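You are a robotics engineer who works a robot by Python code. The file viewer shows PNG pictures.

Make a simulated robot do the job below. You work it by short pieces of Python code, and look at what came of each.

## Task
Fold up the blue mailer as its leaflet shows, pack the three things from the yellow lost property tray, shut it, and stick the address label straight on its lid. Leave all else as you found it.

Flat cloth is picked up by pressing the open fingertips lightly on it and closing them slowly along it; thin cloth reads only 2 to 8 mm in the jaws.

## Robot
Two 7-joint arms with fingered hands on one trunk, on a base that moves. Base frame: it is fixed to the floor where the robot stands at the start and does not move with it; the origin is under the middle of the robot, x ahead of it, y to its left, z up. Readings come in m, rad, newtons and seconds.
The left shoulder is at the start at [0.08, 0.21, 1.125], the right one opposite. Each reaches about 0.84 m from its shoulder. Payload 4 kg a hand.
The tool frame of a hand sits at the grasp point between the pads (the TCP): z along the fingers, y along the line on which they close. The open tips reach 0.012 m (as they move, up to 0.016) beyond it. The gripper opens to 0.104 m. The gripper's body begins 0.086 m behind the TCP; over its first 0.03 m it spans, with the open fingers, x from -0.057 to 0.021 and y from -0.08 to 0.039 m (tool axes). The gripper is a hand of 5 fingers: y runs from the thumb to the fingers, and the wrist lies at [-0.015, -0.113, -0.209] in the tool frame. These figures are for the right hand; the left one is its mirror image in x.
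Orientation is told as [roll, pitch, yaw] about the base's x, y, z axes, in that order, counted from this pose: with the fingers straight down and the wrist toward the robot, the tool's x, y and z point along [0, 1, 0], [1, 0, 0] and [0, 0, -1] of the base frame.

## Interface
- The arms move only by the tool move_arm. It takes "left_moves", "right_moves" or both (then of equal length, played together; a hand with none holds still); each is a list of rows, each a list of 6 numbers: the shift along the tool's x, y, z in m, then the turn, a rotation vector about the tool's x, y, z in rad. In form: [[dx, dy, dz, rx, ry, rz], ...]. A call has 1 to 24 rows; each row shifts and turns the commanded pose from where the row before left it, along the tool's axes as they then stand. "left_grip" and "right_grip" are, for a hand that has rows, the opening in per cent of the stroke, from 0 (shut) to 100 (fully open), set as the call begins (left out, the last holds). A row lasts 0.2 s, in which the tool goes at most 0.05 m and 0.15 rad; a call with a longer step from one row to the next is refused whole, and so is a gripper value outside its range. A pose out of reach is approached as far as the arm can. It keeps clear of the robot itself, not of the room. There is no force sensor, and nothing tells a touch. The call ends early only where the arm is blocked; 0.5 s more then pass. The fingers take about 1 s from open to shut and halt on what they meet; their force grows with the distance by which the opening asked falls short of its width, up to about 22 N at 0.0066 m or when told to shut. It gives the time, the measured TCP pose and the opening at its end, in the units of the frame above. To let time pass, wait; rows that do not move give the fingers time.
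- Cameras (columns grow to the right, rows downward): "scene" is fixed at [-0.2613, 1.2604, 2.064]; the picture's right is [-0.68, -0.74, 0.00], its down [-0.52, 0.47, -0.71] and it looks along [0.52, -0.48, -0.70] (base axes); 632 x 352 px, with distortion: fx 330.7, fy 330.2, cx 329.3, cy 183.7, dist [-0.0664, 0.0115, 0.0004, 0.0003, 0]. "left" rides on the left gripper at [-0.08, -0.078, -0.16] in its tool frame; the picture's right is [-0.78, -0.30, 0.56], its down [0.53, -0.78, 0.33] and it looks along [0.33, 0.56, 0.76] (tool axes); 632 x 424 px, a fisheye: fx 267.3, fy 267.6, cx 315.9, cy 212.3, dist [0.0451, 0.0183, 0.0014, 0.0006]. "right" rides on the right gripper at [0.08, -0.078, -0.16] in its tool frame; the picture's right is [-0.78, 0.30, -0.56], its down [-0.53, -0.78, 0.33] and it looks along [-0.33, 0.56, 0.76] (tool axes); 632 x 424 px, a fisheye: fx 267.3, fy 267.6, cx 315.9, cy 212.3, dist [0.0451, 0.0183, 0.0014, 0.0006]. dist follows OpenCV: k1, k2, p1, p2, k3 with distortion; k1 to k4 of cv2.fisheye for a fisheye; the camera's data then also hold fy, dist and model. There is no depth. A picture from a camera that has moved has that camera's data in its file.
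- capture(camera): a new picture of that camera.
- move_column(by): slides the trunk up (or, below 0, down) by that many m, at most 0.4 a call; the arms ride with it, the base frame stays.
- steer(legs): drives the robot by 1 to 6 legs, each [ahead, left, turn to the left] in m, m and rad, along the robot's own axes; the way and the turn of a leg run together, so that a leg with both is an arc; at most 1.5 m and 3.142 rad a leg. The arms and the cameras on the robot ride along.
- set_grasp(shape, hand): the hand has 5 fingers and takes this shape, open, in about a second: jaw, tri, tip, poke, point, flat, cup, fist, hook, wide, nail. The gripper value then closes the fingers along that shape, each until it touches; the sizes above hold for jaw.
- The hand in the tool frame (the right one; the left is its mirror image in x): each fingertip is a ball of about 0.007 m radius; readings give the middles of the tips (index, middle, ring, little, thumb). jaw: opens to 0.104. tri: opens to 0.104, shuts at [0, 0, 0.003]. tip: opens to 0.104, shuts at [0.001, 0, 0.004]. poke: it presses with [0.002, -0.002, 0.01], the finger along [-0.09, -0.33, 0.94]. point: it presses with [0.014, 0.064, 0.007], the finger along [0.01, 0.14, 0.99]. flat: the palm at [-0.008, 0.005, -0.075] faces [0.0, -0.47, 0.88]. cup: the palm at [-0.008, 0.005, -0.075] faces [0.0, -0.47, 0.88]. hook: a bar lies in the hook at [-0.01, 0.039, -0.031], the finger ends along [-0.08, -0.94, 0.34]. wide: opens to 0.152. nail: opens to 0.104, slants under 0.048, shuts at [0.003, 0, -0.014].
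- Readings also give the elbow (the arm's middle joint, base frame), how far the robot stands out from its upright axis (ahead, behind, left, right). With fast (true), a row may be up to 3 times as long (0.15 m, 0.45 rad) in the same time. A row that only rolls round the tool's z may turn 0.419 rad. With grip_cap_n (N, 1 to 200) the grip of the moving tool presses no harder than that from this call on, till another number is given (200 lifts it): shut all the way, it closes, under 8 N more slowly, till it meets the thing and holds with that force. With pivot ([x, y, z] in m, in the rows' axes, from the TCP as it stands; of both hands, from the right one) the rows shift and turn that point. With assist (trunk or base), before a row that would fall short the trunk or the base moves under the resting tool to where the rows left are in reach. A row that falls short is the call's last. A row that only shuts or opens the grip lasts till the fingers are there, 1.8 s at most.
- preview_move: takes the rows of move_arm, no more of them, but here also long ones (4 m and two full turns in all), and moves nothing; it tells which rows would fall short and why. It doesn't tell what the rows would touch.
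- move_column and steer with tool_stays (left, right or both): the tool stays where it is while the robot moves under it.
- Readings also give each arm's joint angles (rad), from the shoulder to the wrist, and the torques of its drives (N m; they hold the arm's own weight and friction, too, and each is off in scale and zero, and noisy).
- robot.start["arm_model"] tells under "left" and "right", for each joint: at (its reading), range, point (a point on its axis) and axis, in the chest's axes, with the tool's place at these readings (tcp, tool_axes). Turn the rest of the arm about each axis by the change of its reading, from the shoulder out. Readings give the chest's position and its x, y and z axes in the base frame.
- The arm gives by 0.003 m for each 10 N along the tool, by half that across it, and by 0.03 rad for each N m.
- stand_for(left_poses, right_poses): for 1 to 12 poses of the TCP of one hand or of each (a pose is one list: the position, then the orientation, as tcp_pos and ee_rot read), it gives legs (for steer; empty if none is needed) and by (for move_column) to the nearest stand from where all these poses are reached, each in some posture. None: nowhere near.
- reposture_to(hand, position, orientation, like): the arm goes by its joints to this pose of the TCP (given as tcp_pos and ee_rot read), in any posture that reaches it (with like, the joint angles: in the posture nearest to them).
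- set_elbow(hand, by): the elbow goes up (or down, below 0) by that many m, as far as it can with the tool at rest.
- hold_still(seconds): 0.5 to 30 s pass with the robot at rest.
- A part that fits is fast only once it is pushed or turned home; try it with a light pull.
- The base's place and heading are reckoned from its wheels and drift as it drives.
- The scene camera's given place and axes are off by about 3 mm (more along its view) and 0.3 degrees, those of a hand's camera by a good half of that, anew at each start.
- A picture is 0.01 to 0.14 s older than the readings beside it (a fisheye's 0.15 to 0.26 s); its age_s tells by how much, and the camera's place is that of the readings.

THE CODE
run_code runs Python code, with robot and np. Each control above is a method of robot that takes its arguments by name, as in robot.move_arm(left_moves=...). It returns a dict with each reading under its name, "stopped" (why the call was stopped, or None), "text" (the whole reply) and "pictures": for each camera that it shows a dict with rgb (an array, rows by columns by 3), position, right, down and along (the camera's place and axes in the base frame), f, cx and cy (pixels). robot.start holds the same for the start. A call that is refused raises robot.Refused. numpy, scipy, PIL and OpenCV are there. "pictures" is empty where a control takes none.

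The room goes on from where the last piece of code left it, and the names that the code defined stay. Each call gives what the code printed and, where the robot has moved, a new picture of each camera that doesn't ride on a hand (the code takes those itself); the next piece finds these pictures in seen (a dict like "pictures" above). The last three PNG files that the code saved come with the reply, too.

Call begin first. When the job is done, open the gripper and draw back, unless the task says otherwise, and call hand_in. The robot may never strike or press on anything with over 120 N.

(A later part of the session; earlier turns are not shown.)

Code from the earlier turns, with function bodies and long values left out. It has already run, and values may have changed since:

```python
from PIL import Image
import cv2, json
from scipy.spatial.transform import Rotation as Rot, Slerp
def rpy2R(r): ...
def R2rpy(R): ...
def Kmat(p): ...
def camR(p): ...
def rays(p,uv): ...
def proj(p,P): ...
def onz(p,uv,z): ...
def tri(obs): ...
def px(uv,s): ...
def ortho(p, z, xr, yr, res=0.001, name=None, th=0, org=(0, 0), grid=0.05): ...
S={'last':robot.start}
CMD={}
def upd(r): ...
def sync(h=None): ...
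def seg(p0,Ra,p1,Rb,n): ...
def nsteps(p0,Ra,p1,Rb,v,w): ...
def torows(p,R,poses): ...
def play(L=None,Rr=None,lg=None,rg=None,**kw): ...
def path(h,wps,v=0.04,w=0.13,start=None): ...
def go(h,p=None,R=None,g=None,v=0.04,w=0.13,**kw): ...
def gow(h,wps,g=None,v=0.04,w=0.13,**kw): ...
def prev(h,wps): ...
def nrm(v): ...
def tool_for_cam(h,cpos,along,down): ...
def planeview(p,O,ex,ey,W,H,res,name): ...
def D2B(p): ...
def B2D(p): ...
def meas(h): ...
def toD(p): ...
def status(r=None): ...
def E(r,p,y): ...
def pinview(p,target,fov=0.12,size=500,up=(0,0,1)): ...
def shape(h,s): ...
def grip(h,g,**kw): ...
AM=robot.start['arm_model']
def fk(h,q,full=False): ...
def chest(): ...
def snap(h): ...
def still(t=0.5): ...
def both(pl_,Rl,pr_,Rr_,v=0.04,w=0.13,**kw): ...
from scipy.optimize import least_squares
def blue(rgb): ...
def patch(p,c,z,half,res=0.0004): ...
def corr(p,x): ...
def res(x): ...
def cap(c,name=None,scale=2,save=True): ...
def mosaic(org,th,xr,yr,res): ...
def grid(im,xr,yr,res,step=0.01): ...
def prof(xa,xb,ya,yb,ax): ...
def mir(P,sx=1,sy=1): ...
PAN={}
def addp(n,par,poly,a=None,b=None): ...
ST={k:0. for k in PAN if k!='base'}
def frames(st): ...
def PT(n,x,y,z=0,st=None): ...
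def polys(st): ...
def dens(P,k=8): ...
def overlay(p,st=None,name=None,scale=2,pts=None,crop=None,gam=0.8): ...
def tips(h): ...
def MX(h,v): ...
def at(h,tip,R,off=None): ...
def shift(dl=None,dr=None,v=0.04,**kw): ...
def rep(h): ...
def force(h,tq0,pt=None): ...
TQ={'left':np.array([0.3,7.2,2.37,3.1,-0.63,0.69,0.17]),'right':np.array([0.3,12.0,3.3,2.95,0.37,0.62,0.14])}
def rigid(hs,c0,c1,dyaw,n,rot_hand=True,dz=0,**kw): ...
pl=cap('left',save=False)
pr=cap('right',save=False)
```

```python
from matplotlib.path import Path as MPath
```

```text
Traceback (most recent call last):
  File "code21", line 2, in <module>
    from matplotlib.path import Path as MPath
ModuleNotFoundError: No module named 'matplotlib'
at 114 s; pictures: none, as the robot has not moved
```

```python
def fitpts(keys,obs,scale=2,st=None,prior=None):
    st=dict(st or ST);sc=np.array([0.001 if k in'xyz' and len(k)==1 else 1. for k in keys])
    x0=np.array([st[k] for k in keys])/sc
    def f(x):
        s=dict(st);s.update(zip(keys,x*sc));T=frames(s);r=[]
        for p,n,xy,uv in obs:
            r+=list(proj(p,T[n][1]+T[n][0]@np.r_[xy,0]/1000)[0]-px(uv,scale))
        return np.r_[r,(x-x0)*0.003]
    s=least_squares(f,x0,loss='soft_l1');st.update(zip(keys,map(float,s.x*sc)))
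    print('fit',{k:round(st[k],4 if k in('x','y','z') else 1) for k in keys},'res',np.round(s.fun[:2*len(obs)],1))
    return st
def inpoly(P,Q):
    x,y=Q[:,0],Q[:,1];ins=np.zeros(len(Q),bool)
    for a,b in zip(P,np.roll(P,-1,0)):
        if a[1]!=b[1]: ins^=((a[1]>y)!=(b[1]>y))&(x<(b[0]-a[0])*(y-a[1])/(b[1]-a[1])+a[0])
    return ins
def visible(p,X,own,T):
    o=p['position'];vis=np.ones(len(X),bool)
    for n,d in PAN.items():
        R,t=T[n];ol=R.T@(o-t);Xl=(X-t)@R
        s=ol[2]/(ol[2]-Xl[:,2]+1e-12);H=ol+(Xl-ol)*s[:,None]
        vis&=~((s>0)&((1-s)*np.linalg.norm(Xl-ol,axis=1)>0.004)&inpoly(d['poly'],H[:,:2])&(own!=n))
    return vis
def samples(step=0.006):
    out=[]
    for n,d in PAN.items():
        P=d['poly']
        for a,b in zip(P,np.roll(P,-1,0)):
            L=np.linalg.norm(b-a);k=int(L/step)
            for f in (np.arange(k)+0.5)/max(k,1): out.append((n,np.r_[a+(b-a)*f,0],np.r_[(b-a)/L,0]))
    return np.array([o[0] for o in out]),np.array([o[1] for o in out]),np.array([o[2] for o in out])
SN,SP,STN=samples()
def world(T,N,P):
    X=np.zeros_like(P)
    for n in PAN:
        m=N==n;X[m]=P[m]@T[n][0].T+T[n][1]
    return X
def handmask(p):
    m=np.zeros(p['rgb'].shape[:2],np.uint8)
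    if p.get('model')!='fisheye': return m>0
    yy,xx=np.mgrid[:424,:632];m[np.hypot(xx-316,yy-212)>308]=1
    f=cv2.GaussianBlur(p['rgb'],(0,0),1.0).astype(int)
    m[f.max(-1)<28]=1
    poly=np.array([(0,262),(105,252),(180,190),(230,155),(268,160),(268,215),(236,232),(236,300),(190,375),(180,424),(0,424)])
    if p['cam']=='right': poly=poly*[-1,1]+[632,0]
    cv2.fillPoly(m,[poly.astype(np.int32)],1)
    return cv2.dilate(m,np.ones((5,5),np.uint8))>0
def fitedge(keys,pics,st=None,rng=(6,4,3,2),only=None,verbose=True,sil=False):
    st=dict(st or ST);sc=np.array([0.001 if k in('x','y','z') else 1. for k in keys])
    pre=[]
    for p in pics:
        f=p['rgb'].astype(np.float32)
        ch=np.dstack([blue(p['rgb']),(0.0 if sil else 0.8)*np.log(f.mean(-1)+10)]).astype(np.float32)
        pre.append((cv2.GaussianBlur(ch,(0,0),0.7),handmask(p)))
    for rg in rng:
        T=frames(st);X=world(T,SN,SP);X2=world(T,SN,SP+STN*0.001);M=[]
        for p,(ch,hm) in zip(pics,pre):
            uv=proj(p,X);t=proj(p,X2)-uv;t/=np.linalg.norm(t,axis=1)[:,None]+1e-9;nv=t[:,::-1]*[1,-1]
            H,W=hm.shape
            ok=(uv[:,0]>3)&(uv[:,0]<W-4)&(uv[:,1]>3)&(uv[:,1]<H-4)&visible(p,X,SN,T)
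            if only is not None: ok&=np.isin(SN,only)
            ii=np.where(ok)[0];ii=ii[~hm[uv[ii,1].astype(int),uv[ii,0].astype(int)]]
            if not len(ii): continue
            ds=np.arange(-rg-.5,rg+.51,0.25);v=0
            for o in(-1,0,1):
                G=(uv[ii,None]+ds[None,:,None]*nv[ii,None]+o*t[ii,None]).astype(np.float32)
                v=v+cv2.remap(ch,G[...,0],G[...,1],cv2.INTER_LINEAR)/3
            gr=np.linalg.norm(v[:,4:]-v[:,:-4],axis=-1);k=gr.argmax(1);g_=gr.max(1)
            good=(g_>0.07)&(k>0)&(k<gr.shape[1]-1);ii=ii[good]
            M.append((p,ii,uv[ii]+nv[ii]*ds[2:-2][k[good],None],nv[ii]))
        x0=np.array([st[k] for k in keys])/sc
        def f(x):
            s=dict(st);s.update(zip(keys,x*sc));X=world(frames(s),SN,SP)
            return np.concatenate([((proj(p,X[ii])-q)*nv).sum(1) for p,ii,q,nv in M if len(ii)]+[(x-x0)*0.3])
        s=least_squares(f,x0,loss='cauchy',f_scale=0.7,max_nfev=15);st.update(zip(keys,map(float,s.x*sc)))
    if verbose: print('edge',{k:round(st[k],4 if k in('x','y','z') else 1) for k in keys},'n',len(s.fun),'med',round(float(np.median(np.abs(s.fun))),2))
    return st
_cap=cap
def cap(c,name=None,scale=2,save=False):
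    p=_cap(c,name,scale,save);p['cam']=c;return p
pl['cam']='left';pr['cam']='right'
ST=fitpts(['x','y','yaw'],[(pl,'base',(40,113.6),(897,245)),(pl,'base',(-40,113.6),(1002,281)),(pr,'base',(-40,-113.6),(558,514)),(pr,'base',(-40,113.6),(285,317))])
ST=fitedge(['x','y','yaw','z'],[pl,pr])
def two(a=None,b=None,name='v',**kw):
    Image.fromarray(np.vstack([overlay(a or pl,**kw),overlay(b or pr,**kw)])).save(name+'.png')
overlay(pr,name='r');
print('desk corner',tri([(pl,px((985,466),2)),(pr,px((118,263),2))]), onz(pr,[px((700,848),2),px((420,622),2),px((612,73),2)],0.782))
```

```text
fit {'x': 0.5893, 'y': 0.7646, 'yaw': 12.1} res [ 0.  -0.3  0.   0.1  0.1 -0.1 -0.2 -0.1]
edge {'x': 0.589, 'y': 0.7654, 'yaw': 11.9, 'z': 0.7842} n 679 med 0.34
desk corner (array([0.4603, 0.9697, 0.7789]), [0.0012, 0.0012]) [[0.4447 0.3965 0.782 ]
 [0.4559 0.6691 0.782 ]
 [1.0634 0.9636 0.782 ]]
at 114 s; pictures: r.png
```

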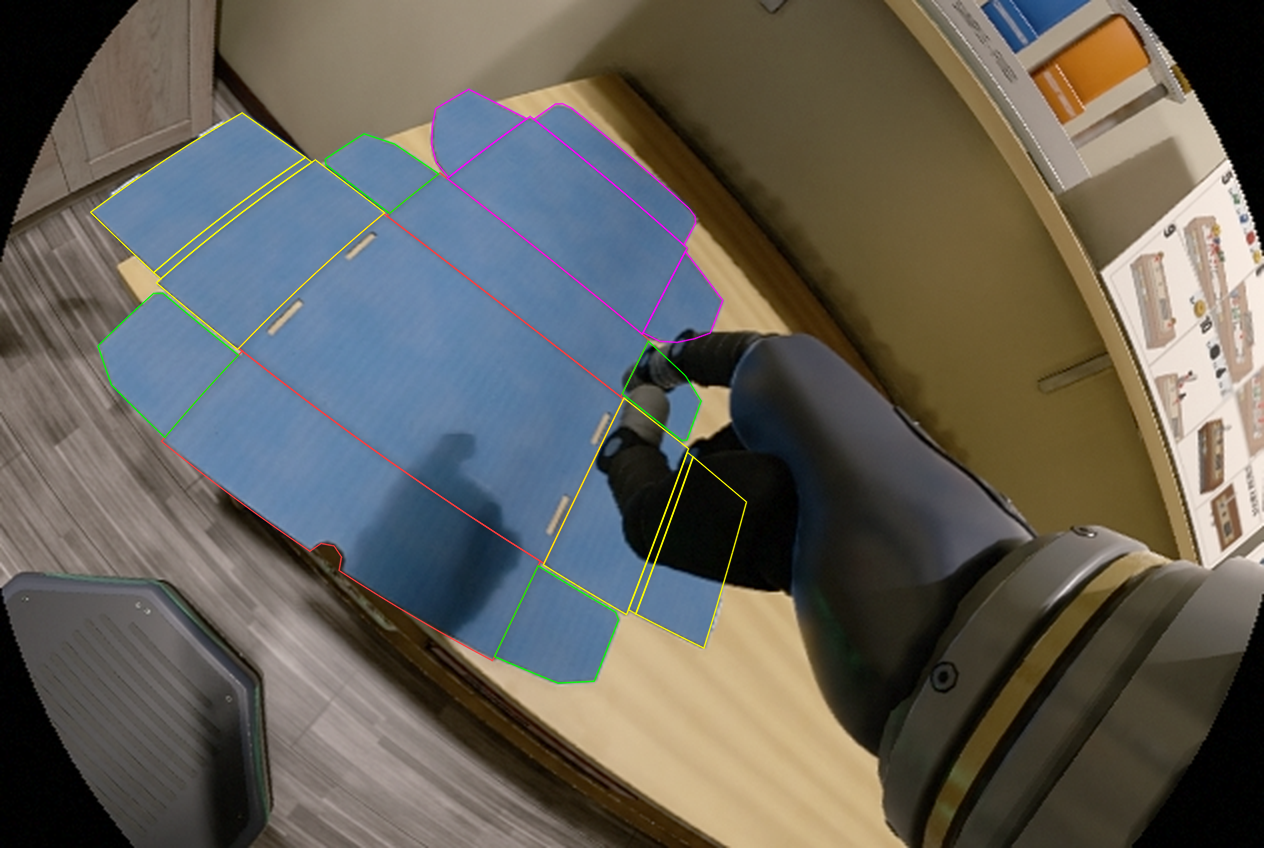

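```python
shape('left','flat');shape('right','flat');sync()
FT=np.array([-0.012,0.106,-0.019])
RL=E(0,-5,-25);RR=E(0,-5,35)
a=PT('base',20,50,30);b=PT('base',20,-100,30)
both(*at('left',a,RL,FT),*at('right',b,RR,FT));still();sync();status()
print(tips('left'),tips('right'))
def low(h): return tips(h)[:,2].min()
shift([0,0,0.796-low('left')],[0,0,0.796-low('right')])
TQ={h:np.array(S['last'][h+'_joint torques']) for h in('left','right')}
def rep(h,i=1):
    r=S['last'];print(h[0],'cmd',CMD[h][0],'err',np.round((meas(h)[0]-CMD[h][0])*1000,1),'tipz',np.round(tips(h)[:,2]*1000,1),'F',np.round(force(h,TQ[h],tips(h)[i]),1))
for i in range(5):
    shift([0,0,-0.003],[0,0,-0.003]);rep('left');rep('right')
```

```text
L [0.4979 0.8511 0.7847] rpy [ -0.1  -4.9 -24.9] err [0. 0. 0.] 0.0 flat 0.0 q [ 0.96  0.6  -1.94  1.64  0.08 -0.82  0.75]
  R [0.5371 0.6204 0.7839] rpy [-0.1 -5.  34.8] err [0. 0. 0.] 0.0 flat 0.0958 q [ 1.32  0.61 -1.72  1.5   0.88 -0.73 -0.42]
[[0.5773 0.8006 0.8182]
 [0.596  0.817  0.8126]
 [0.5986 0.84   0.8172]
 [0.5862 0.8711 0.8281]
 [0.5275 0.7938 0.8359]] [[0.607  0.6842 0.8152]
 [0.6287 0.6707 0.8118]
 [0.6332 0.6486 0.816 ]
 [0.6264 0.6159 0.8232]
 [0.5564 0.684  0.8348]]
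l cmd [0.4979 0.8511 0.7651] err [ 0.3  2.3 -0.8] tipz [797.8 792.2 796.8 807.7 815.5] F [-2.4  1.4  1.5]
r cmd [0.5371 0.6204 0.7651] err [ 0.3  1.7 -0.2] tipz [796.2 792.8 797.  803.8 815.8] F [-1.2 -0.8  0.6]
l cmd [0.4979 0.8511 0.7621] err [ 0.4  2.3 -0.9] tipz [794.7 789.1 793.7 804.6 812.4] F [-2.1  1.8  1.8]
r cmd [0.5371 0.6204 0.7621] err [ 0.5 -0.5  1. ] tipz [794.4 791.  795.2 803.3 814. ] F [-2.1 -1.4  1.3]
l cmd [0.4979 0.8511 0.7591] err [-0.1  2.4 -0.6] tipz [792.5 787.6 791.6 802.3 810. ] F [-1.9  1.2  1.7]
r cmd [0.5371 0.6204 0.7591] err [ 0.7 -0.2  1.1] tipz [791.7 789.2 792.5 799.3 811.3] F [-2.3 -1.1  2. ]
l cmd [0.4979 0.8511 0.7561] err [-0.8  0.6  1.1] tipz [791.7 788.3 790.8 801.4 808.9] F [-2.8  2.1  4. ]
r cmd [0.5371 0.6204 0.7561] err [ 1.2 -0.1  1.8] tipz [789.6 789.9 790.4 797.6 809. ] F [-0.1 -0.5  1. ]
l cmd [0.4979 0.8511 0.7531] err [0.4 0.7 2. ] tipz [790.3 788.2 789.5 800.  807.1] F [-2.8  1.6  4.7]
r cmd [0.5371 0.6204 0.7531] err [0.3 0.4 4.1] tipz [789.5 788.1 790.3 797.4 808.6] F [ 0.  -0.6  2.8]
at 123 s; pictures: scene
```

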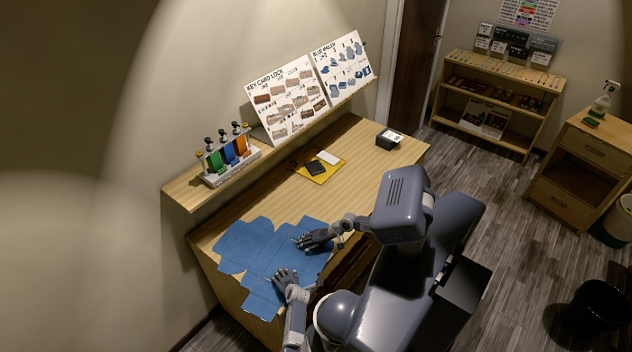

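```python
shift([0,0,-0.001],[0,0,-0.002])
c0=np.array([ST['x'],ST['y']]);c1=(c0+[0.54,0.885])/2
rigid(['left','right'],c0,c1,-ST['yaw']/2,12);rep('left');rep('right')
ST.update(x=c1[0],y=c1[1],yaw=ST['yaw']/2)
still();pl=cap('left');pr=cap('right');two(scale=2)
```

```text
l cmd [0.4828 0.9199 0.7521] err [1.6 1.2 3.1] tipz [791.1 786.8 790.4 800.6 807.6] F [-0.4 -0.4  7.2]
r cmd [0.4979 0.6864 0.7511] err [ 3.1 -1.7  5. ] tipz [789.9 787.6 790.6 797.1 808.5] F [-2.4 -5.4  7.7]
at 127 s; pictures: scene, v.png
```

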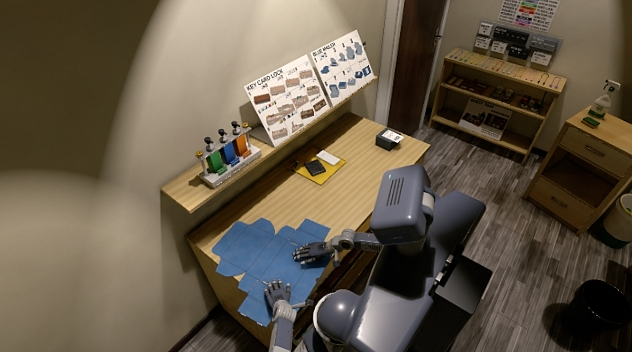

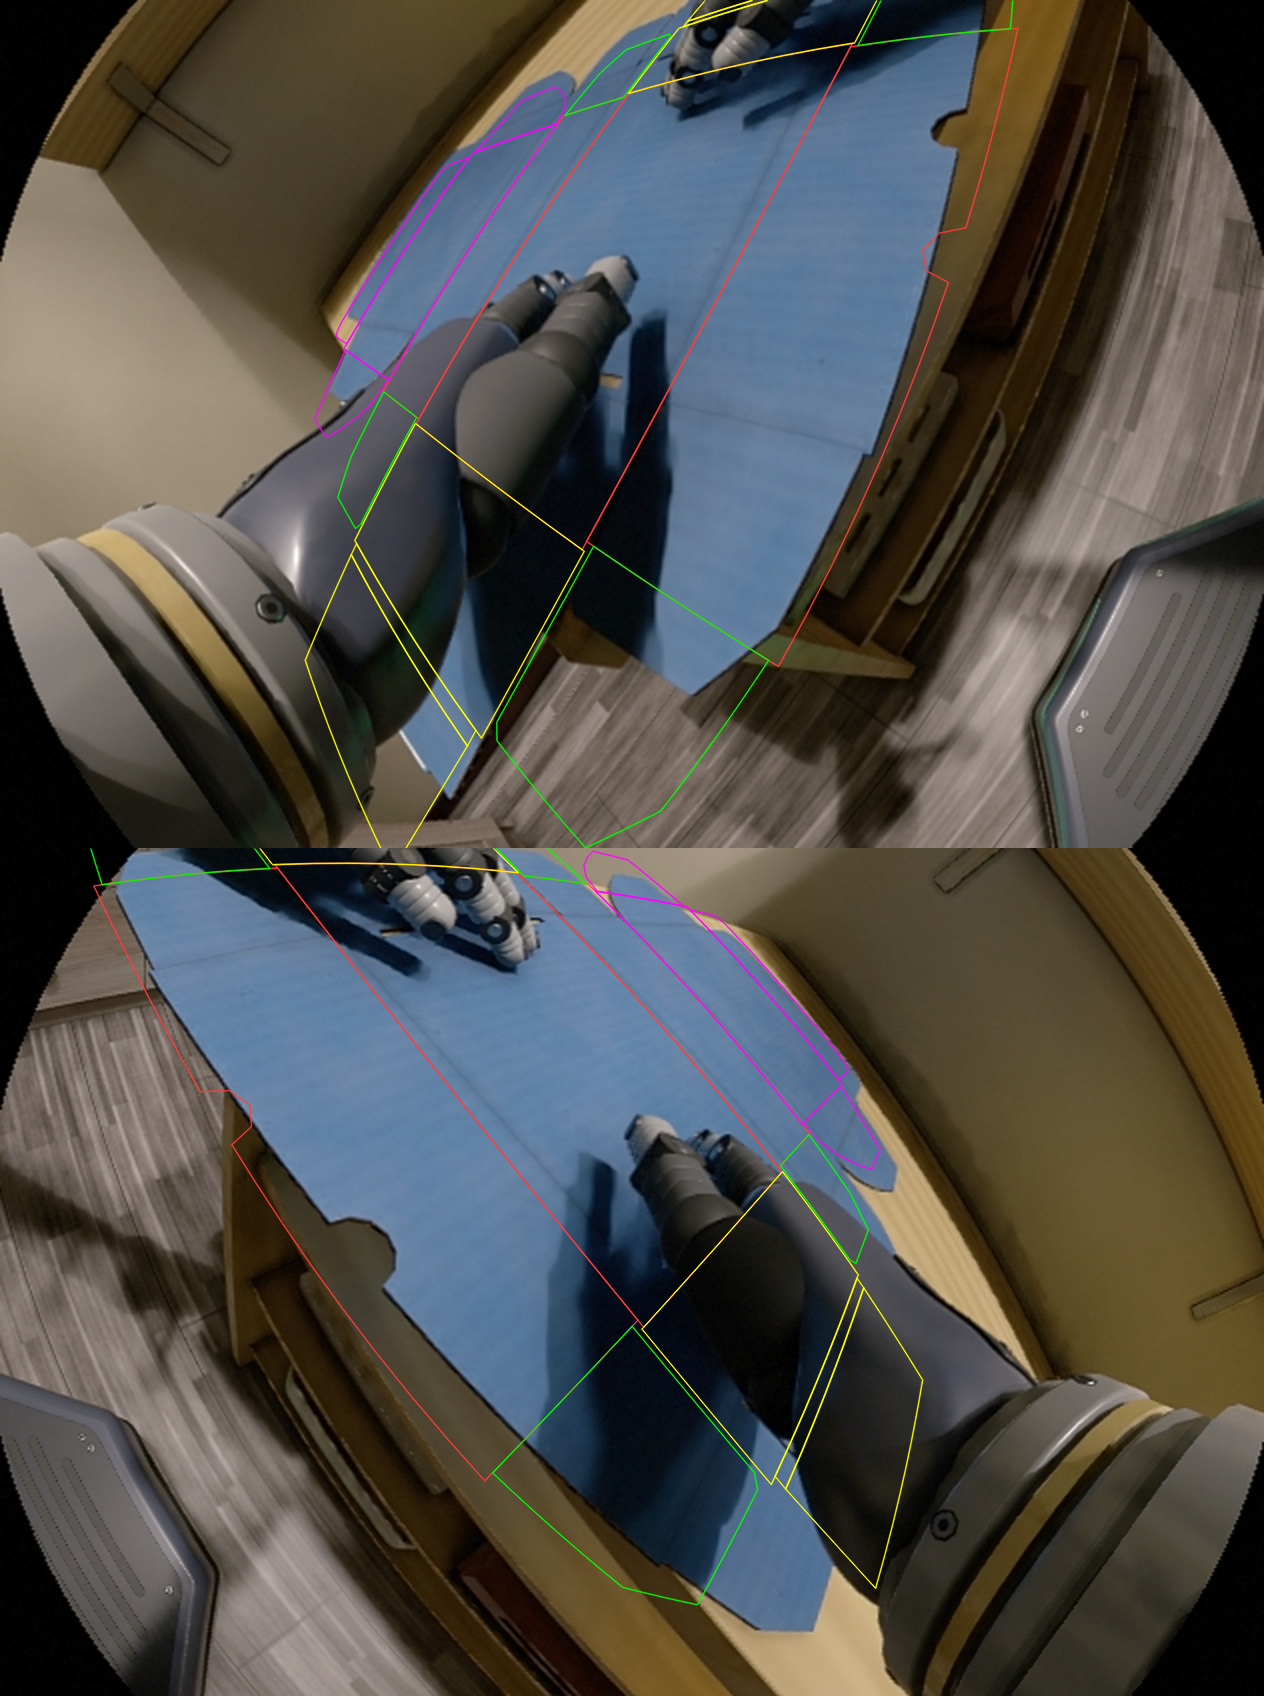

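```python
ST=fitpts(['x','y','yaw'],[(pl,'F',(-149.4,117),(872,455)),(pl,'F',(-149.4,10),(955,147)),(pr,'F',(-149.4,10),(330,1221-848)),(pr,'F',(-149.4,-10),(384,1288-848)),(pr,'F',(-149.4,117),(150,973-848))])
shift([0,0,0.05],[0,0,0.05]);sync()
shape('right','point');sync()
both([0.42,0.98,0.92],E(0,-5,-15),*at('right',PT('base',0,-60,100),E(0,0,45)));still();sync()
pl=cap('left');pr=cap('right')
ST=fitedge(['x','y','yaw','z'],[pl,pr]);two();status()
```

```text
fit {'x': 0.58, 'y': 0.7835, 'yaw': 10.2} res [-0.8 -0.5  0.2  0.4  1.4  2.9 -0.9 -1.4 -2.   0.2]
edge {'x': 0.5766, 'y': 0.7842, 'yaw': 9.6, 'z': 0.784} n 728 med 0.46
  L [0.4225 0.9783 0.921 ] rpy [  0.1  -4.9 -14.9] err [0. 0. 0.] 0.0 flat 0.0 q [ 1.49  1.03 -2.14  2.29  0.26 -1.03  0.86]
  R [0.5587 0.6733 0.8875] rpy [-0.   0.2 45.1] err [0. 0. 0.] 0.0 point 0.0962 q [ 0.91  0.72 -1.32  1.61  0.9  -1.14 -0.32]
at 131 s; pictures: scene, v.png
```

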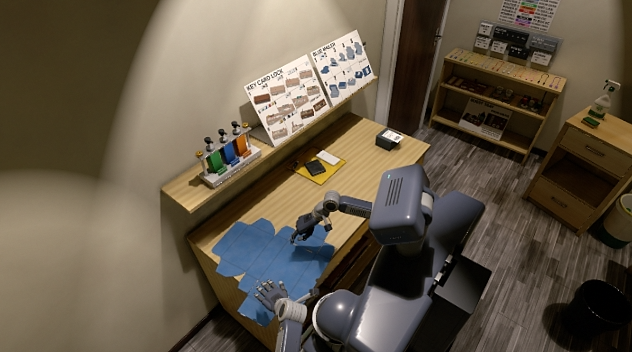

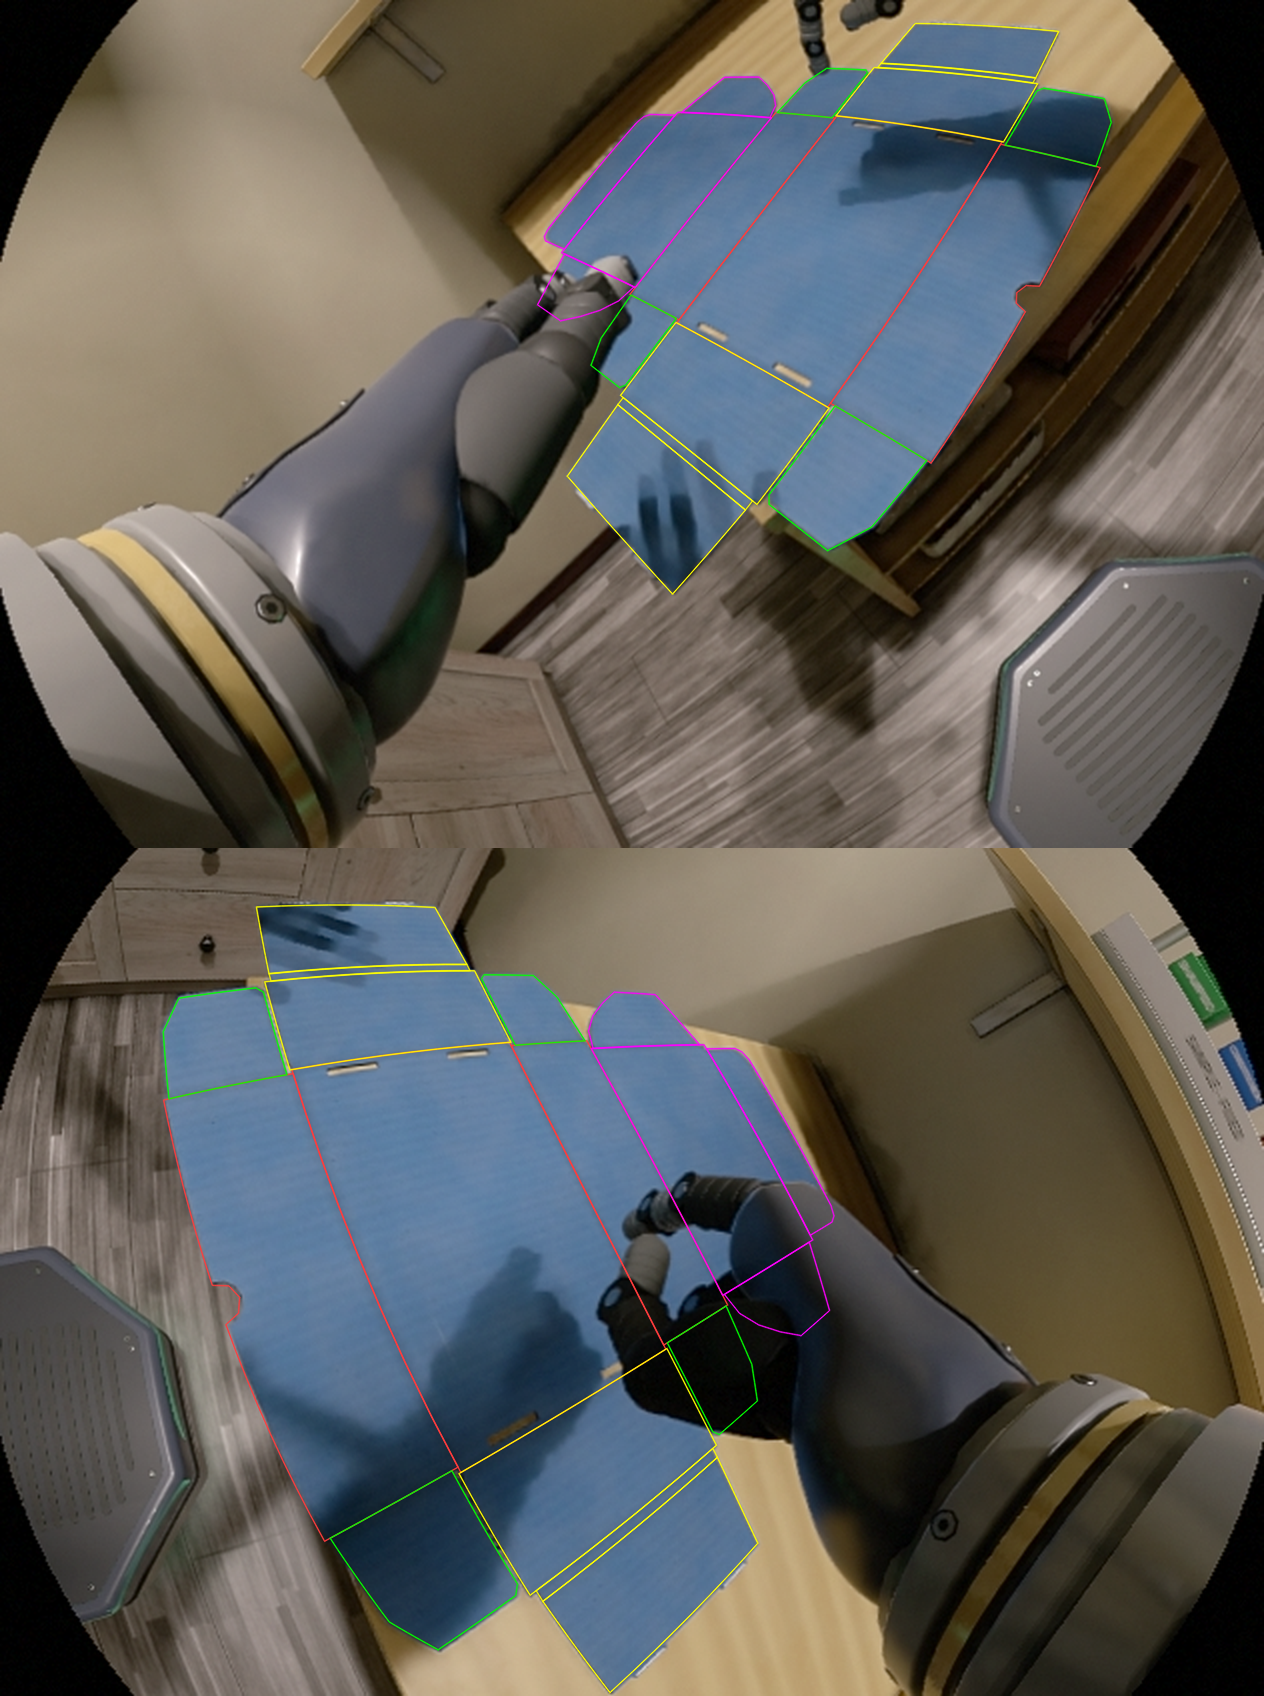

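```python
def stw(**k):
    s=dict(ST);s.update(k);return s
def prevw(h,wps):
    r=robot.preview_move(**{h+'_moves':torows(*CMD[h],wps)});print(h,r['text'].split('\n')[0][:500])
RL=E(0,-22,ST['yaw']-15)
def fw(a,r=62,y=60,off=8): return PT('F',-76.4-r,y,-off,stw(F=a))
W=[at('left',fw(0)+[-0.05,0,0.07],RL,FT),at('left',fw(0)+[-0.05,0,-0.02],RL,FT),at('left',fw(0)+[0,0,-0.015],RL,FT)]+[at('left',fw(a),RL,FT) for a in(0,45,90,125)]
prevw('left',W)
RR=E(0,0,ST['yaw']+55)
prevw('right',[at('right',PT('base',-5,-20,40),RR),at('right',PT('base',-5,-20,0),RR)])
```

```text
left left hand would fall short: row 1, 2, 3, 4, 5 (row 1: joint 3 at its end (1 is at the shoulder); short by 0.166 m and 0.227 rad; another posture of the arm reaches the last pose; with assist the robot looks for a place from which the rows are in reach)
right every row is in reach
at 131 s; pictures: scene
```

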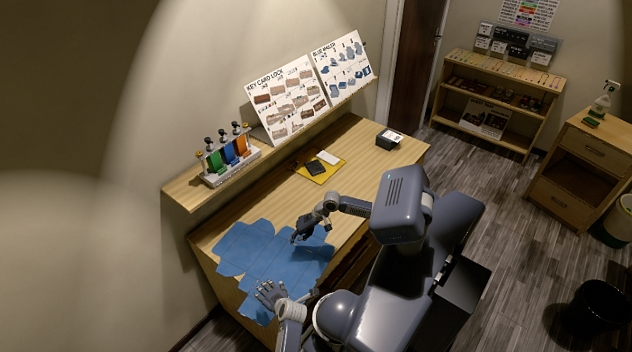

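```python
LIM=np.array(AM['left']['range'])
_A={h:(np.array([nrm(a) for a in AM[h]['axis']]),np.array(AM[h]['point']),np.array(AM[h]['at']),np.array(AM[h]['tcp']),np.array(AM[h]['tool_axes']).T) for h in('left','right')}
def rod(a,t):
    K=np.array([[0,-a[2],a[1]],[a[2],0,-a[0]],[-a[1],a[0],0]]);return np.eye(3)+np.sin(t)*K+(1-np.cos(t))*K@K
def fk(h,q,full=False):
    A,P,q0,tcp,TA=_A[h];R=np.eye(3);t=np.zeros(3);pts=np.zeros((7,3));axs=np.zeros((7,3))
    for i in range(7):
        pts[i]=R@P[i]+t;axs[i]=R@A[i];Ri=rod(A[i],q[i]-q0[i]);t=t+R@(P[i]-Ri@P[i]);R=R@Ri
    return (R@tcp+t,R@TA,pts,axs) if full else (R@tcp+t,R@TA)
QM=LIM.mean(1);QH=(LIM[:,1]-LIM[:,0])/2
def ik(h,p,R,q,it=40,ns=0.3):
    q=np.array(q,float)
    for i in range(it):
        a,T,pts,axs=fk(h,q,True);e=np.r_[p-a,0.3*cv2.Rodrigues(R@T.T)[0].ravel()]
        J=np.r_[np.cross(axs,a-pts).T,0.3*axs.T];Ji=J.T@np.linalg.inv(J@J.T+1e-4*np.eye(6))
        u=(q-QM)/QH;dq=Ji@e+(np.eye(7)-Ji@J)@(-u**5*ns)*(i<it-6)
        q=np.clip(q+dq*min(1,0.4/(np.abs(dq).max()+1e-9)),LIM[:,0],LIM[:,1])
    return q,np.linalg.norm(e),pts[3]
Q0=np.array([0.9,0.9,-1.2,1.7,0.7,-1.2,0.4])
def reach(h,poses,cpos=None,cyaw=0,q=None,show=False):
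    cpos=chest()[0] if cpos is None else np.array(cpos);C=Rot.from_euler('z',cyaw,degrees=True).as_matrix();q=Q0 if q is None else q;mm=9;ee=0
    for p,R in poses:
        q,e,el=ik(h,C.T@(p-cpos),C.T@R,q);m=np.minimum(q-LIM[:,0],LIM[:,1]-q);mm=min(mm,m.min());ee=max(ee,e)
        if show: print(np.round(q,2),'e %.3f'%e,'elbow',np.round(cpos+C@el,2))
    return round(mm,2) if ee<0.003 else -round(ee,3)
WR=[at('right',PT('base',-5,-20,0),RR)]
for cx in(0.05,-0.03,-0.1):
    for cy in(0.7,0.81,0.9):
        print(cx,cy,[(cz,reach('left',W,[cx,cy,cz]),reach('right',WR,[cx,cy,cz])) for cz in(1.0,1.1,1.2)])
```

```text
0.05 0.7 [(1.0, np.float64(-0.223), np.float64(0.78)), (1.1, np.float64(-0.579), np.float64(0.9)), (1.2, np.float64(-0.8), np.float64(1.05))]
0.05 0.81 [(1.0, np.float64(0.17), np.float64(0.74)), (1.1, np.float64(-0.011), np.float64(0.83)), (1.2, np.float64(0.03), np.float64(0.95))]
0.05 0.9 [(1.0, np.float64(0.0), np.float64(0.67)), (1.1, np.float64(0.63), np.float64(0.76)), (1.2, np.float64(0.28), np.float64(0.85))]
-0.03 0.7 [(1.0, np.float64(-0.045), np.float64(0.77)), (1.1, np.float64(-0.127), np.float64(0.92)), (1.2, np.float64(-0.201), np.float64(0.81))]
-0.03 0.81 [(1.0, np.float64(0.2), np.float64(0.71)), (1.1, np.float64(0.17), np.float64(0.83)), (1.2, np.float64(0.1), np.float64(0.88))]
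-0.03 0.9 [(1.0, np.float64(0.18), np.float64(0.64)), (1.1, np.float64(0.52), np.float64(0.75)), (1.2, np.float64(0.54), np.float64(0.82))]
-0.1 0.7 [(1.0, np.float64(0.08), np.float64(0.58)), (1.1, np.float64(0.05), np.float64(0.49)), (1.2, np.float64(-0.021), np.float64(0.11))]
-0.1 0.81 [(1.0, np.float64(0.31), np.float64(0.67)), (1.1, np.float64(0.36), np.float64(0.59)), (1.2, np.float64(0.28), np.float64(0.29))]
-0.1 0.9 [(1.0, np.float64(0.25), np.float64(0.6)), (1.1, np.float64(0.52), np.float64(0.51)), (1.2, np.float64(0.32), np.float64(0.16))]
at 131 s; pictures: none, as the robot has not moved
```

```python
both([0.55,0.95,1.00],E(0,-10,-10),[0.62,0.60,1.00],E(0,0,35))
def drive(dx=0,dy=0,dth=0,**kw):
    r=upd(robot.steer(legs=[[dx,dy,np.radians(dth)]],**kw));sync()
    if r['stopped']: print('STOP',r['stopped'])
def column(z,**kw):
    r=upd(robot.move_column(by=float(z-chest()[0][2]),**kw));sync()
    if r['stopped']: print('STOP',r['stopped'])
drive(-0.085,0.11);column(1.16);print(chest()[0]);status()
both([0.40,0.98,0.90],E(0,-10,-10),*at('right',PT('base',0,-60,80),E(0,0,50)));still();sync()
pl=cap('left');pr=cap('right')
ST=fitedge(['x','y','yaw','z'],[pl,pr],rng=(10,6,4,3,2));status()
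RL=E(0,-22,ST['yaw']-15)
W=[at('left',fw(0)+[-0.05,0,0.07],RL,FT),at('left',fw(0)+[-0.05,0,-0.02],RL,FT),at('left',fw(0)+[0,0,-0.015],RL,FT)]+[at('left',fw(a),RL,FT) for a in(0,45,90,125)]
prevw('left',W)
```

```text
[-0.0283  0.9229  1.16  ]
  L [0.4645 1.0626 0.9058] rpy [  0.2 -10.  -10.2] err [0. 0. 0.] 0.0 flat 0.0 q [ 0.97  1.08 -1.57  2.05  0.5  -1.24  0.89]
  R [0.5361 0.7098 0.9072] rpy [-0.1 -0.2 34.9] err [0. 0. 0.] 0.0 point 0.0962 q [ 0.84  1.02 -1.08  1.52  1.07 -1.31 -0.2 ]
edge {'x': 0.5768, 'y': 0.7847, 'yaw': 9.5, 'z': 0.785} n 716 med 0.5
  L [0.4017 0.9798 0.8985] rpy [  0.3 -10.  -10.2] err [0. 0. 0.] 0.0 flat 0.0 q [ 0.69  0.98 -1.63  2.17  0.26 -1.54  1.14]
  R [0.5588 0.6734 0.8688] rpy [ 0.1 -0.2 50. ] err [0. 0. 0.] 0.0 point 0.0962 q [ 0.81  1.04 -1.04  1.19  1.29 -1.3  -0.73]
left every row is in reach
at 138 s; pictures: scene
```

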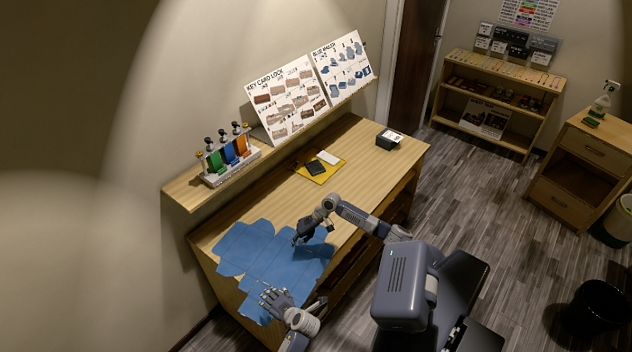

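```python
ST['z']=0.7835
PTIP=np.array([0.0138,0.062,0.0005])
def goc(h,p,R=None,**kw):
    ok=go(h,p,R,**kw)
    if not ok: return False
    c=CMD[h];m=meas(h)
    if np.linalg.norm(m[0]-c[0])>0.0012 or Rot.from_matrix(c[1].T@m[1]).magnitude()>0.006:
        sync(h);ok=go(h,*c)
    return ok
def press(h,xy,R,depth=0.006,off=None,zc=0.7897,i=0):
    goc(h,*at(h,[xy[0],xy[1],zc+0.012],R,off));TQ[h]=np.array(S['last'][h+'_joint torques'])
    go(h,*at(h,[xy[0],xy[1],zc-depth],R,off),v=0.008);rep(h,i)
RR=E(0,0,ST['yaw']+52)
press('right',PT('base',-5,-20),RR)
go('left',*W[0]);goc('left',*W[1]);go('left',*W[2],v=0.02);TQ['left']=np.array(S['last']['left_joint torques']);print(tips('left'))
gow('left',[at('left',fw(a),RL,FT) for a in range(0,51,5)],v=0.01);rep('left');rep('right',0)
still();pl=cap('left');pr=cap('right');ST['F']=50;two()
```

```text
r cmd [0.5577 0.703  0.7842] err [2.3 0.9 1.4] tipz [786.6 842.5 848.5 852.9 813. ] F [-1.1 -1.2  6.2]
[[0.4141 0.7969 0.7623]
 [0.4283 0.8181 0.7597]
 [0.4211 0.8411 0.7622]
 [0.3969 0.8664 0.7656]
 [0.3662 0.7741 0.767 ]]
l cmd [0.3543 0.8204 0.7685] err [-2.9  0.4 -2.6] tipz [825.1 823.1 819.1 828.  829.9] F [-3.7  2.2 -5. ]
r cmd [0.5577 0.703  0.7842] err [4.  1.3 5.1] tipz [792.1 846.  851.9 856.3 817.3] F [ 2.1 -0.2 11. ]
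at 149 s; pictures: scene, v.png
```

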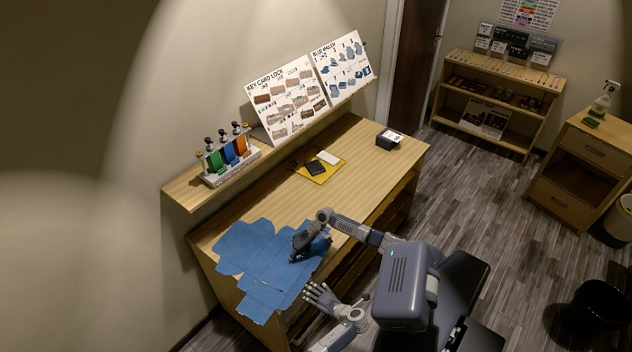

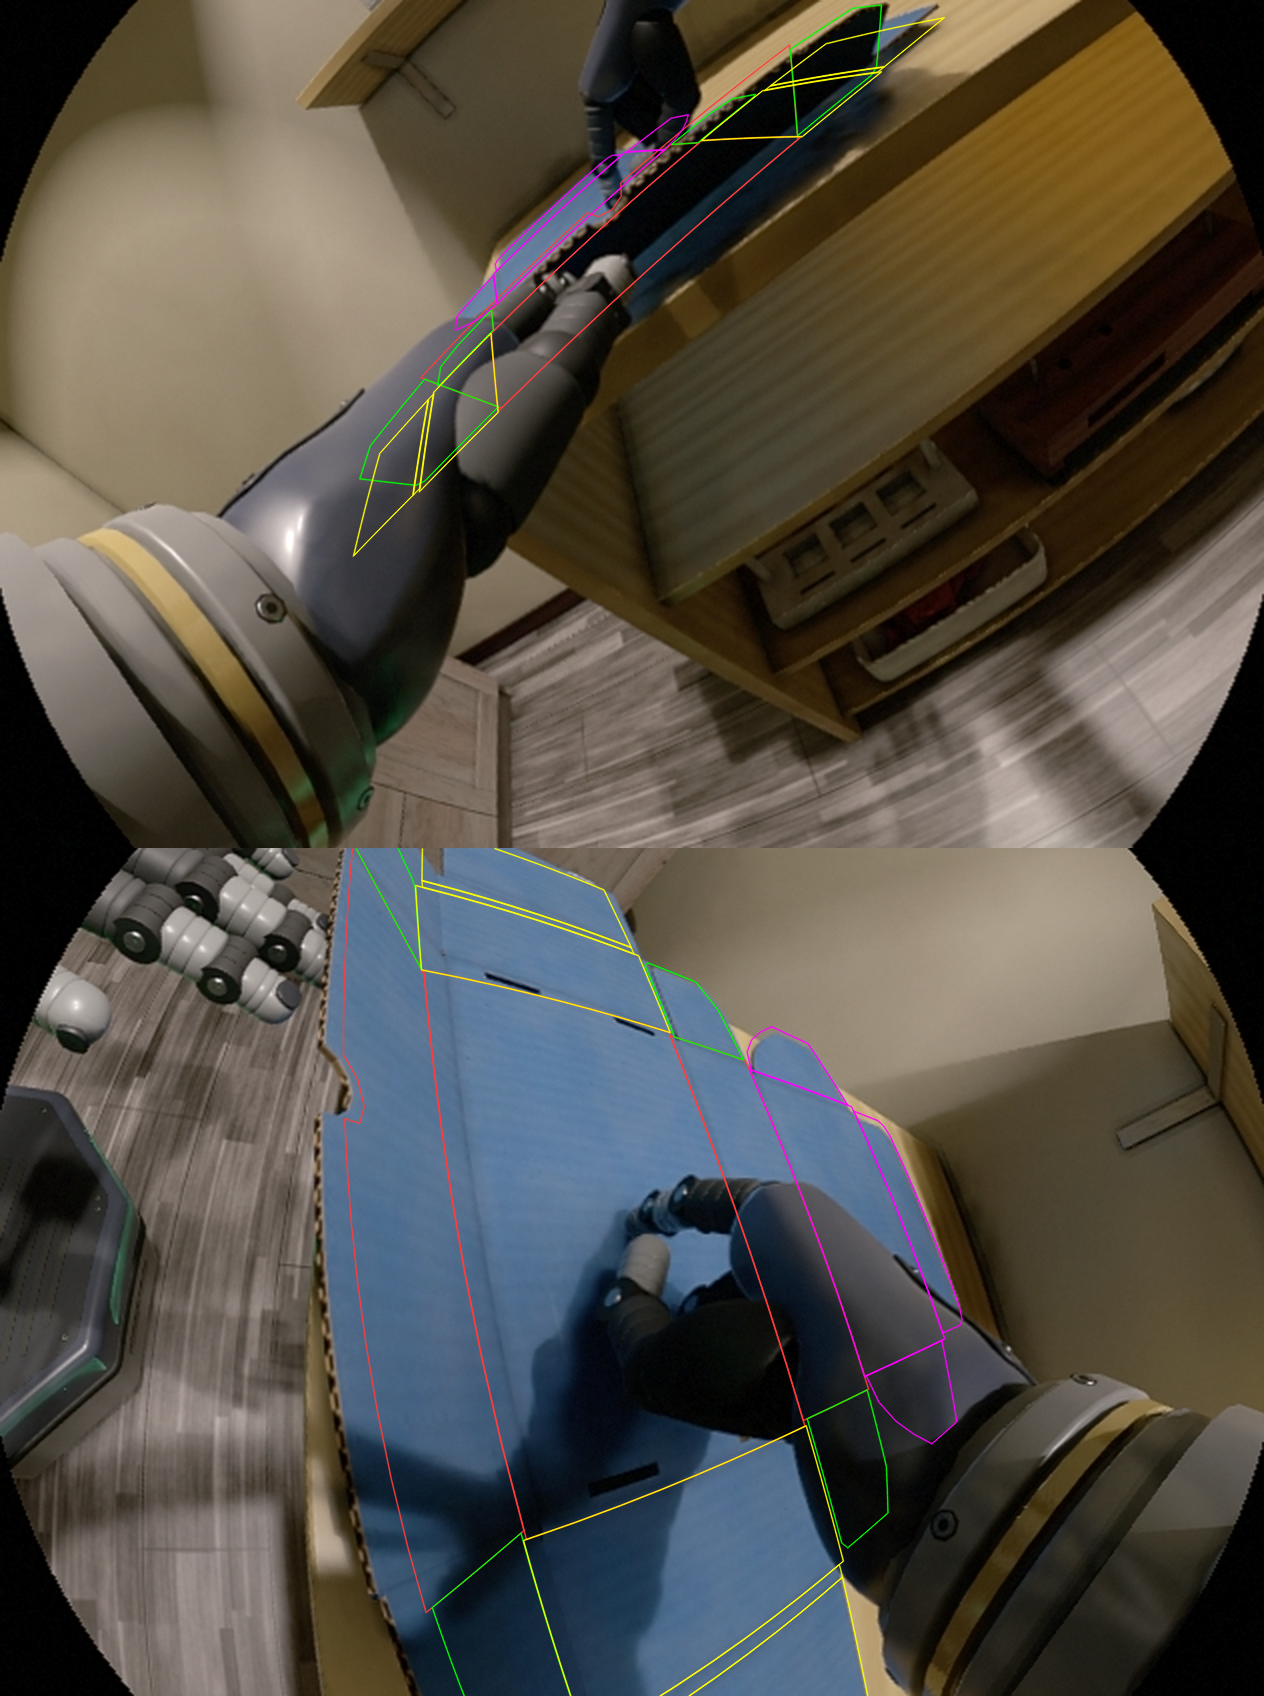

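```python
s1=stw(F=38,pitch=3,z=0.7875)
s1=fitedge(['x','y','yaw','z','pitch','F','B'],[pr,pl],st=s1,rng=(10,6,4,3,2),only=['base','F','SR','SL','B','eFR'])
gow('left',[at('left',fw(a),RL,FT) for a in range(45,-1,-5)],v=0.01);rep('left');rep('right',0)
still();pl=cap('left');pr=cap('right');ST['F']=15;ST=fitedge(['x','y','yaw','F'],[pr],rng=(14,10,6,4,3,2));overlay(pr,name='r');
```

```text
edge {'x': 0.5872, 'y': 0.7829, 'yaw': 8.2, 'z': 0.7844, 'pitch': 3.7, 'F': 28.9, 'B': -2.9} n 81 med 0.18
l cmd [0.3385 0.8178 0.7182] err [-0.6 -1.1  0.2] tipz [778.1 776.8 773.1 781.2 782.4] F [-0.3  0.3  0.5]
r cmd [0.5577 0.703  0.7842] err [2.6 2.  3.5] tipz [789.8 844.5 850.5 854.8 815.4] F [1.3 0.8 7.1]
edge {'x': 0.5774, 'y': 0.7858, 'yaw': 9.4, 'F': 16.1} n 247 med 0.26
at 152 s; pictures: scene, r.png
```

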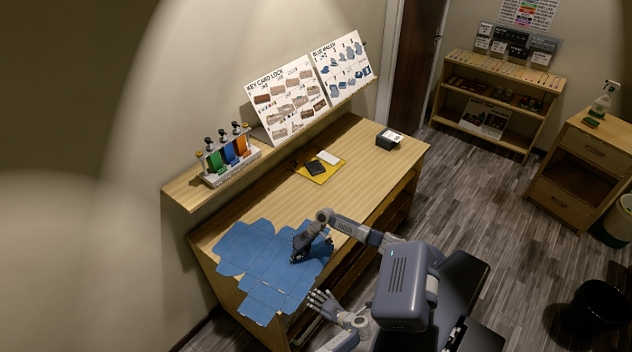

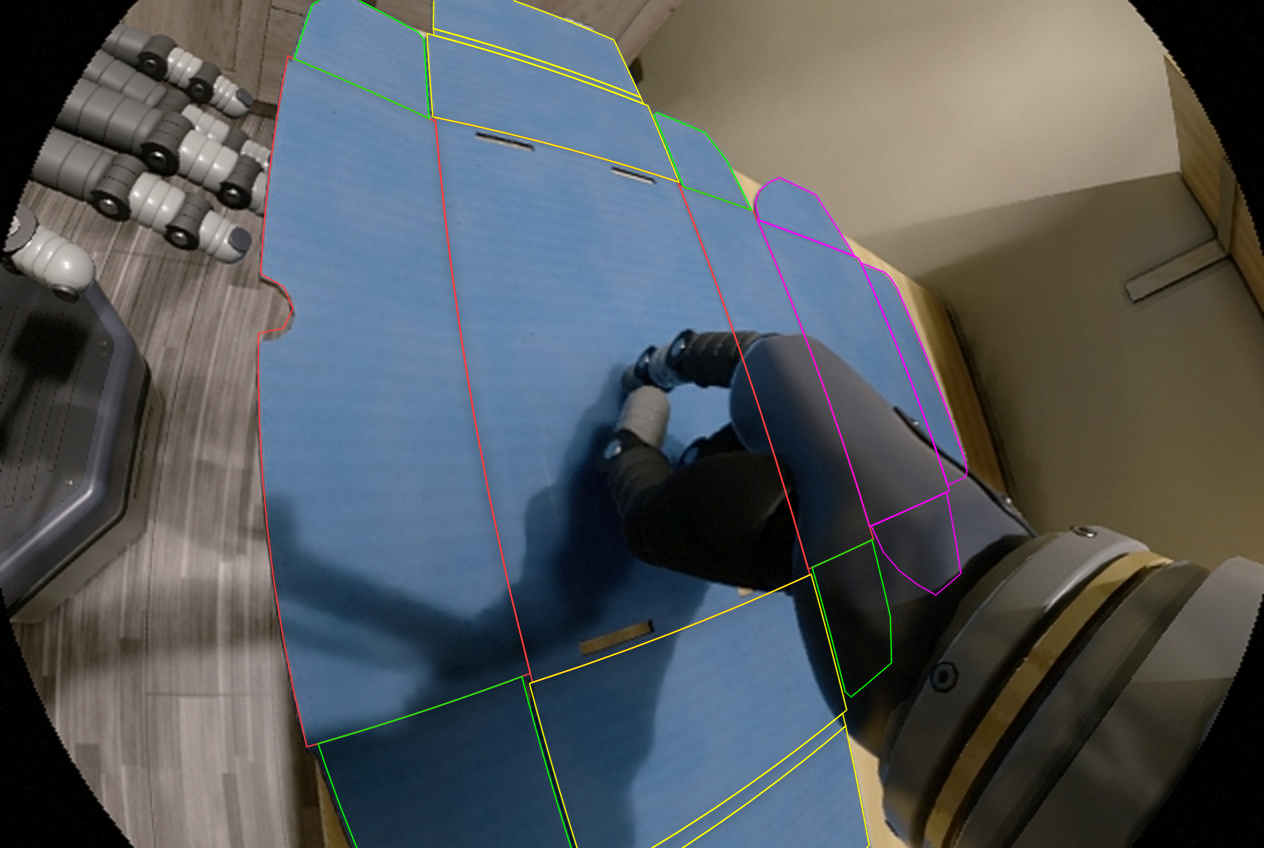

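```python
go('right',CMD['right'][0]+[0,0,0.02]);sync('right')
RR=E(0,0,ST['yaw']+78)
press('right',PT('base',-10,0),RR,depth=0.013)
def sweepF(a0,a1,**k):
    return gow('left',[at('left',fw(a,**k),RL,FT) for a in np.linspace(a0,a1,max(2,int(abs(a1-a0)/6)+1))],v=0.012)
sweepF(5,70,r=64,off=10);rep('left');rep('right',0)
sweepF(70,95,r=62,off=10);rep('left');rep('right',0)
still();pr=cap('right');s1=fitedge(['x','y','yaw','F'],[pr],st=stw(F=88),rng=(14,10,6,4,3,2));a=overlay(pr,s1)
sweepF(95,40,r=62,off=10)
still();pr=cap('right');ST=fitedge(['x','y','yaw','F'],[pr],st=stw(F=62),rng=(20,14,10,6,4,3,2));b=overlay(pr)
Image.fromarray(np.vstack([a,b])).save('v.png')
```

```text
r cmd [0.5785 0.7216 0.7772] err [ 0.5 -0.8  7.6] tipz [788.1 841.5 847.4 851.7 812.9] F [-0.1 -5.9 14.9]
l cmd [0.3695 0.8242 0.7829] err [-3.9 -1.2 -1.5] tipz [840.5 839.7 834.5 843.5 845.3] F [-4.8  1.4 -4.5]
r cmd [0.5785 0.7216 0.7772] err [0.7 1.1 7.5] tipz [787.1 841.4 847.3 851.7 812.8] F [ 0.3 -2.4 14.1]
l cmd [0.3959 0.8285 0.7888] err [-3.8 -0.6 -0.6] tipz [847.6 845.1 841.7 850.7 852.1] F [-4.1  0.1 -2.6]
r cmd [0.5785 0.7216 0.7772] err [1.2 3.9 9.6] tipz [789.5 843.5 849.4 853.7 815. ] F [ 1.  -0.7 14.5]
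edge {'x': 0.5764, 'y': 0.7866, 'yaw': 8.5, 'F': 86.3} n 146 med 0.31
edge {'x': 0.5789, 'y': 0.7816, 'yaw': 8.7, 'F': 59.1} n 185 med 0.54
at 164 s; pictures: scene, v.png
```

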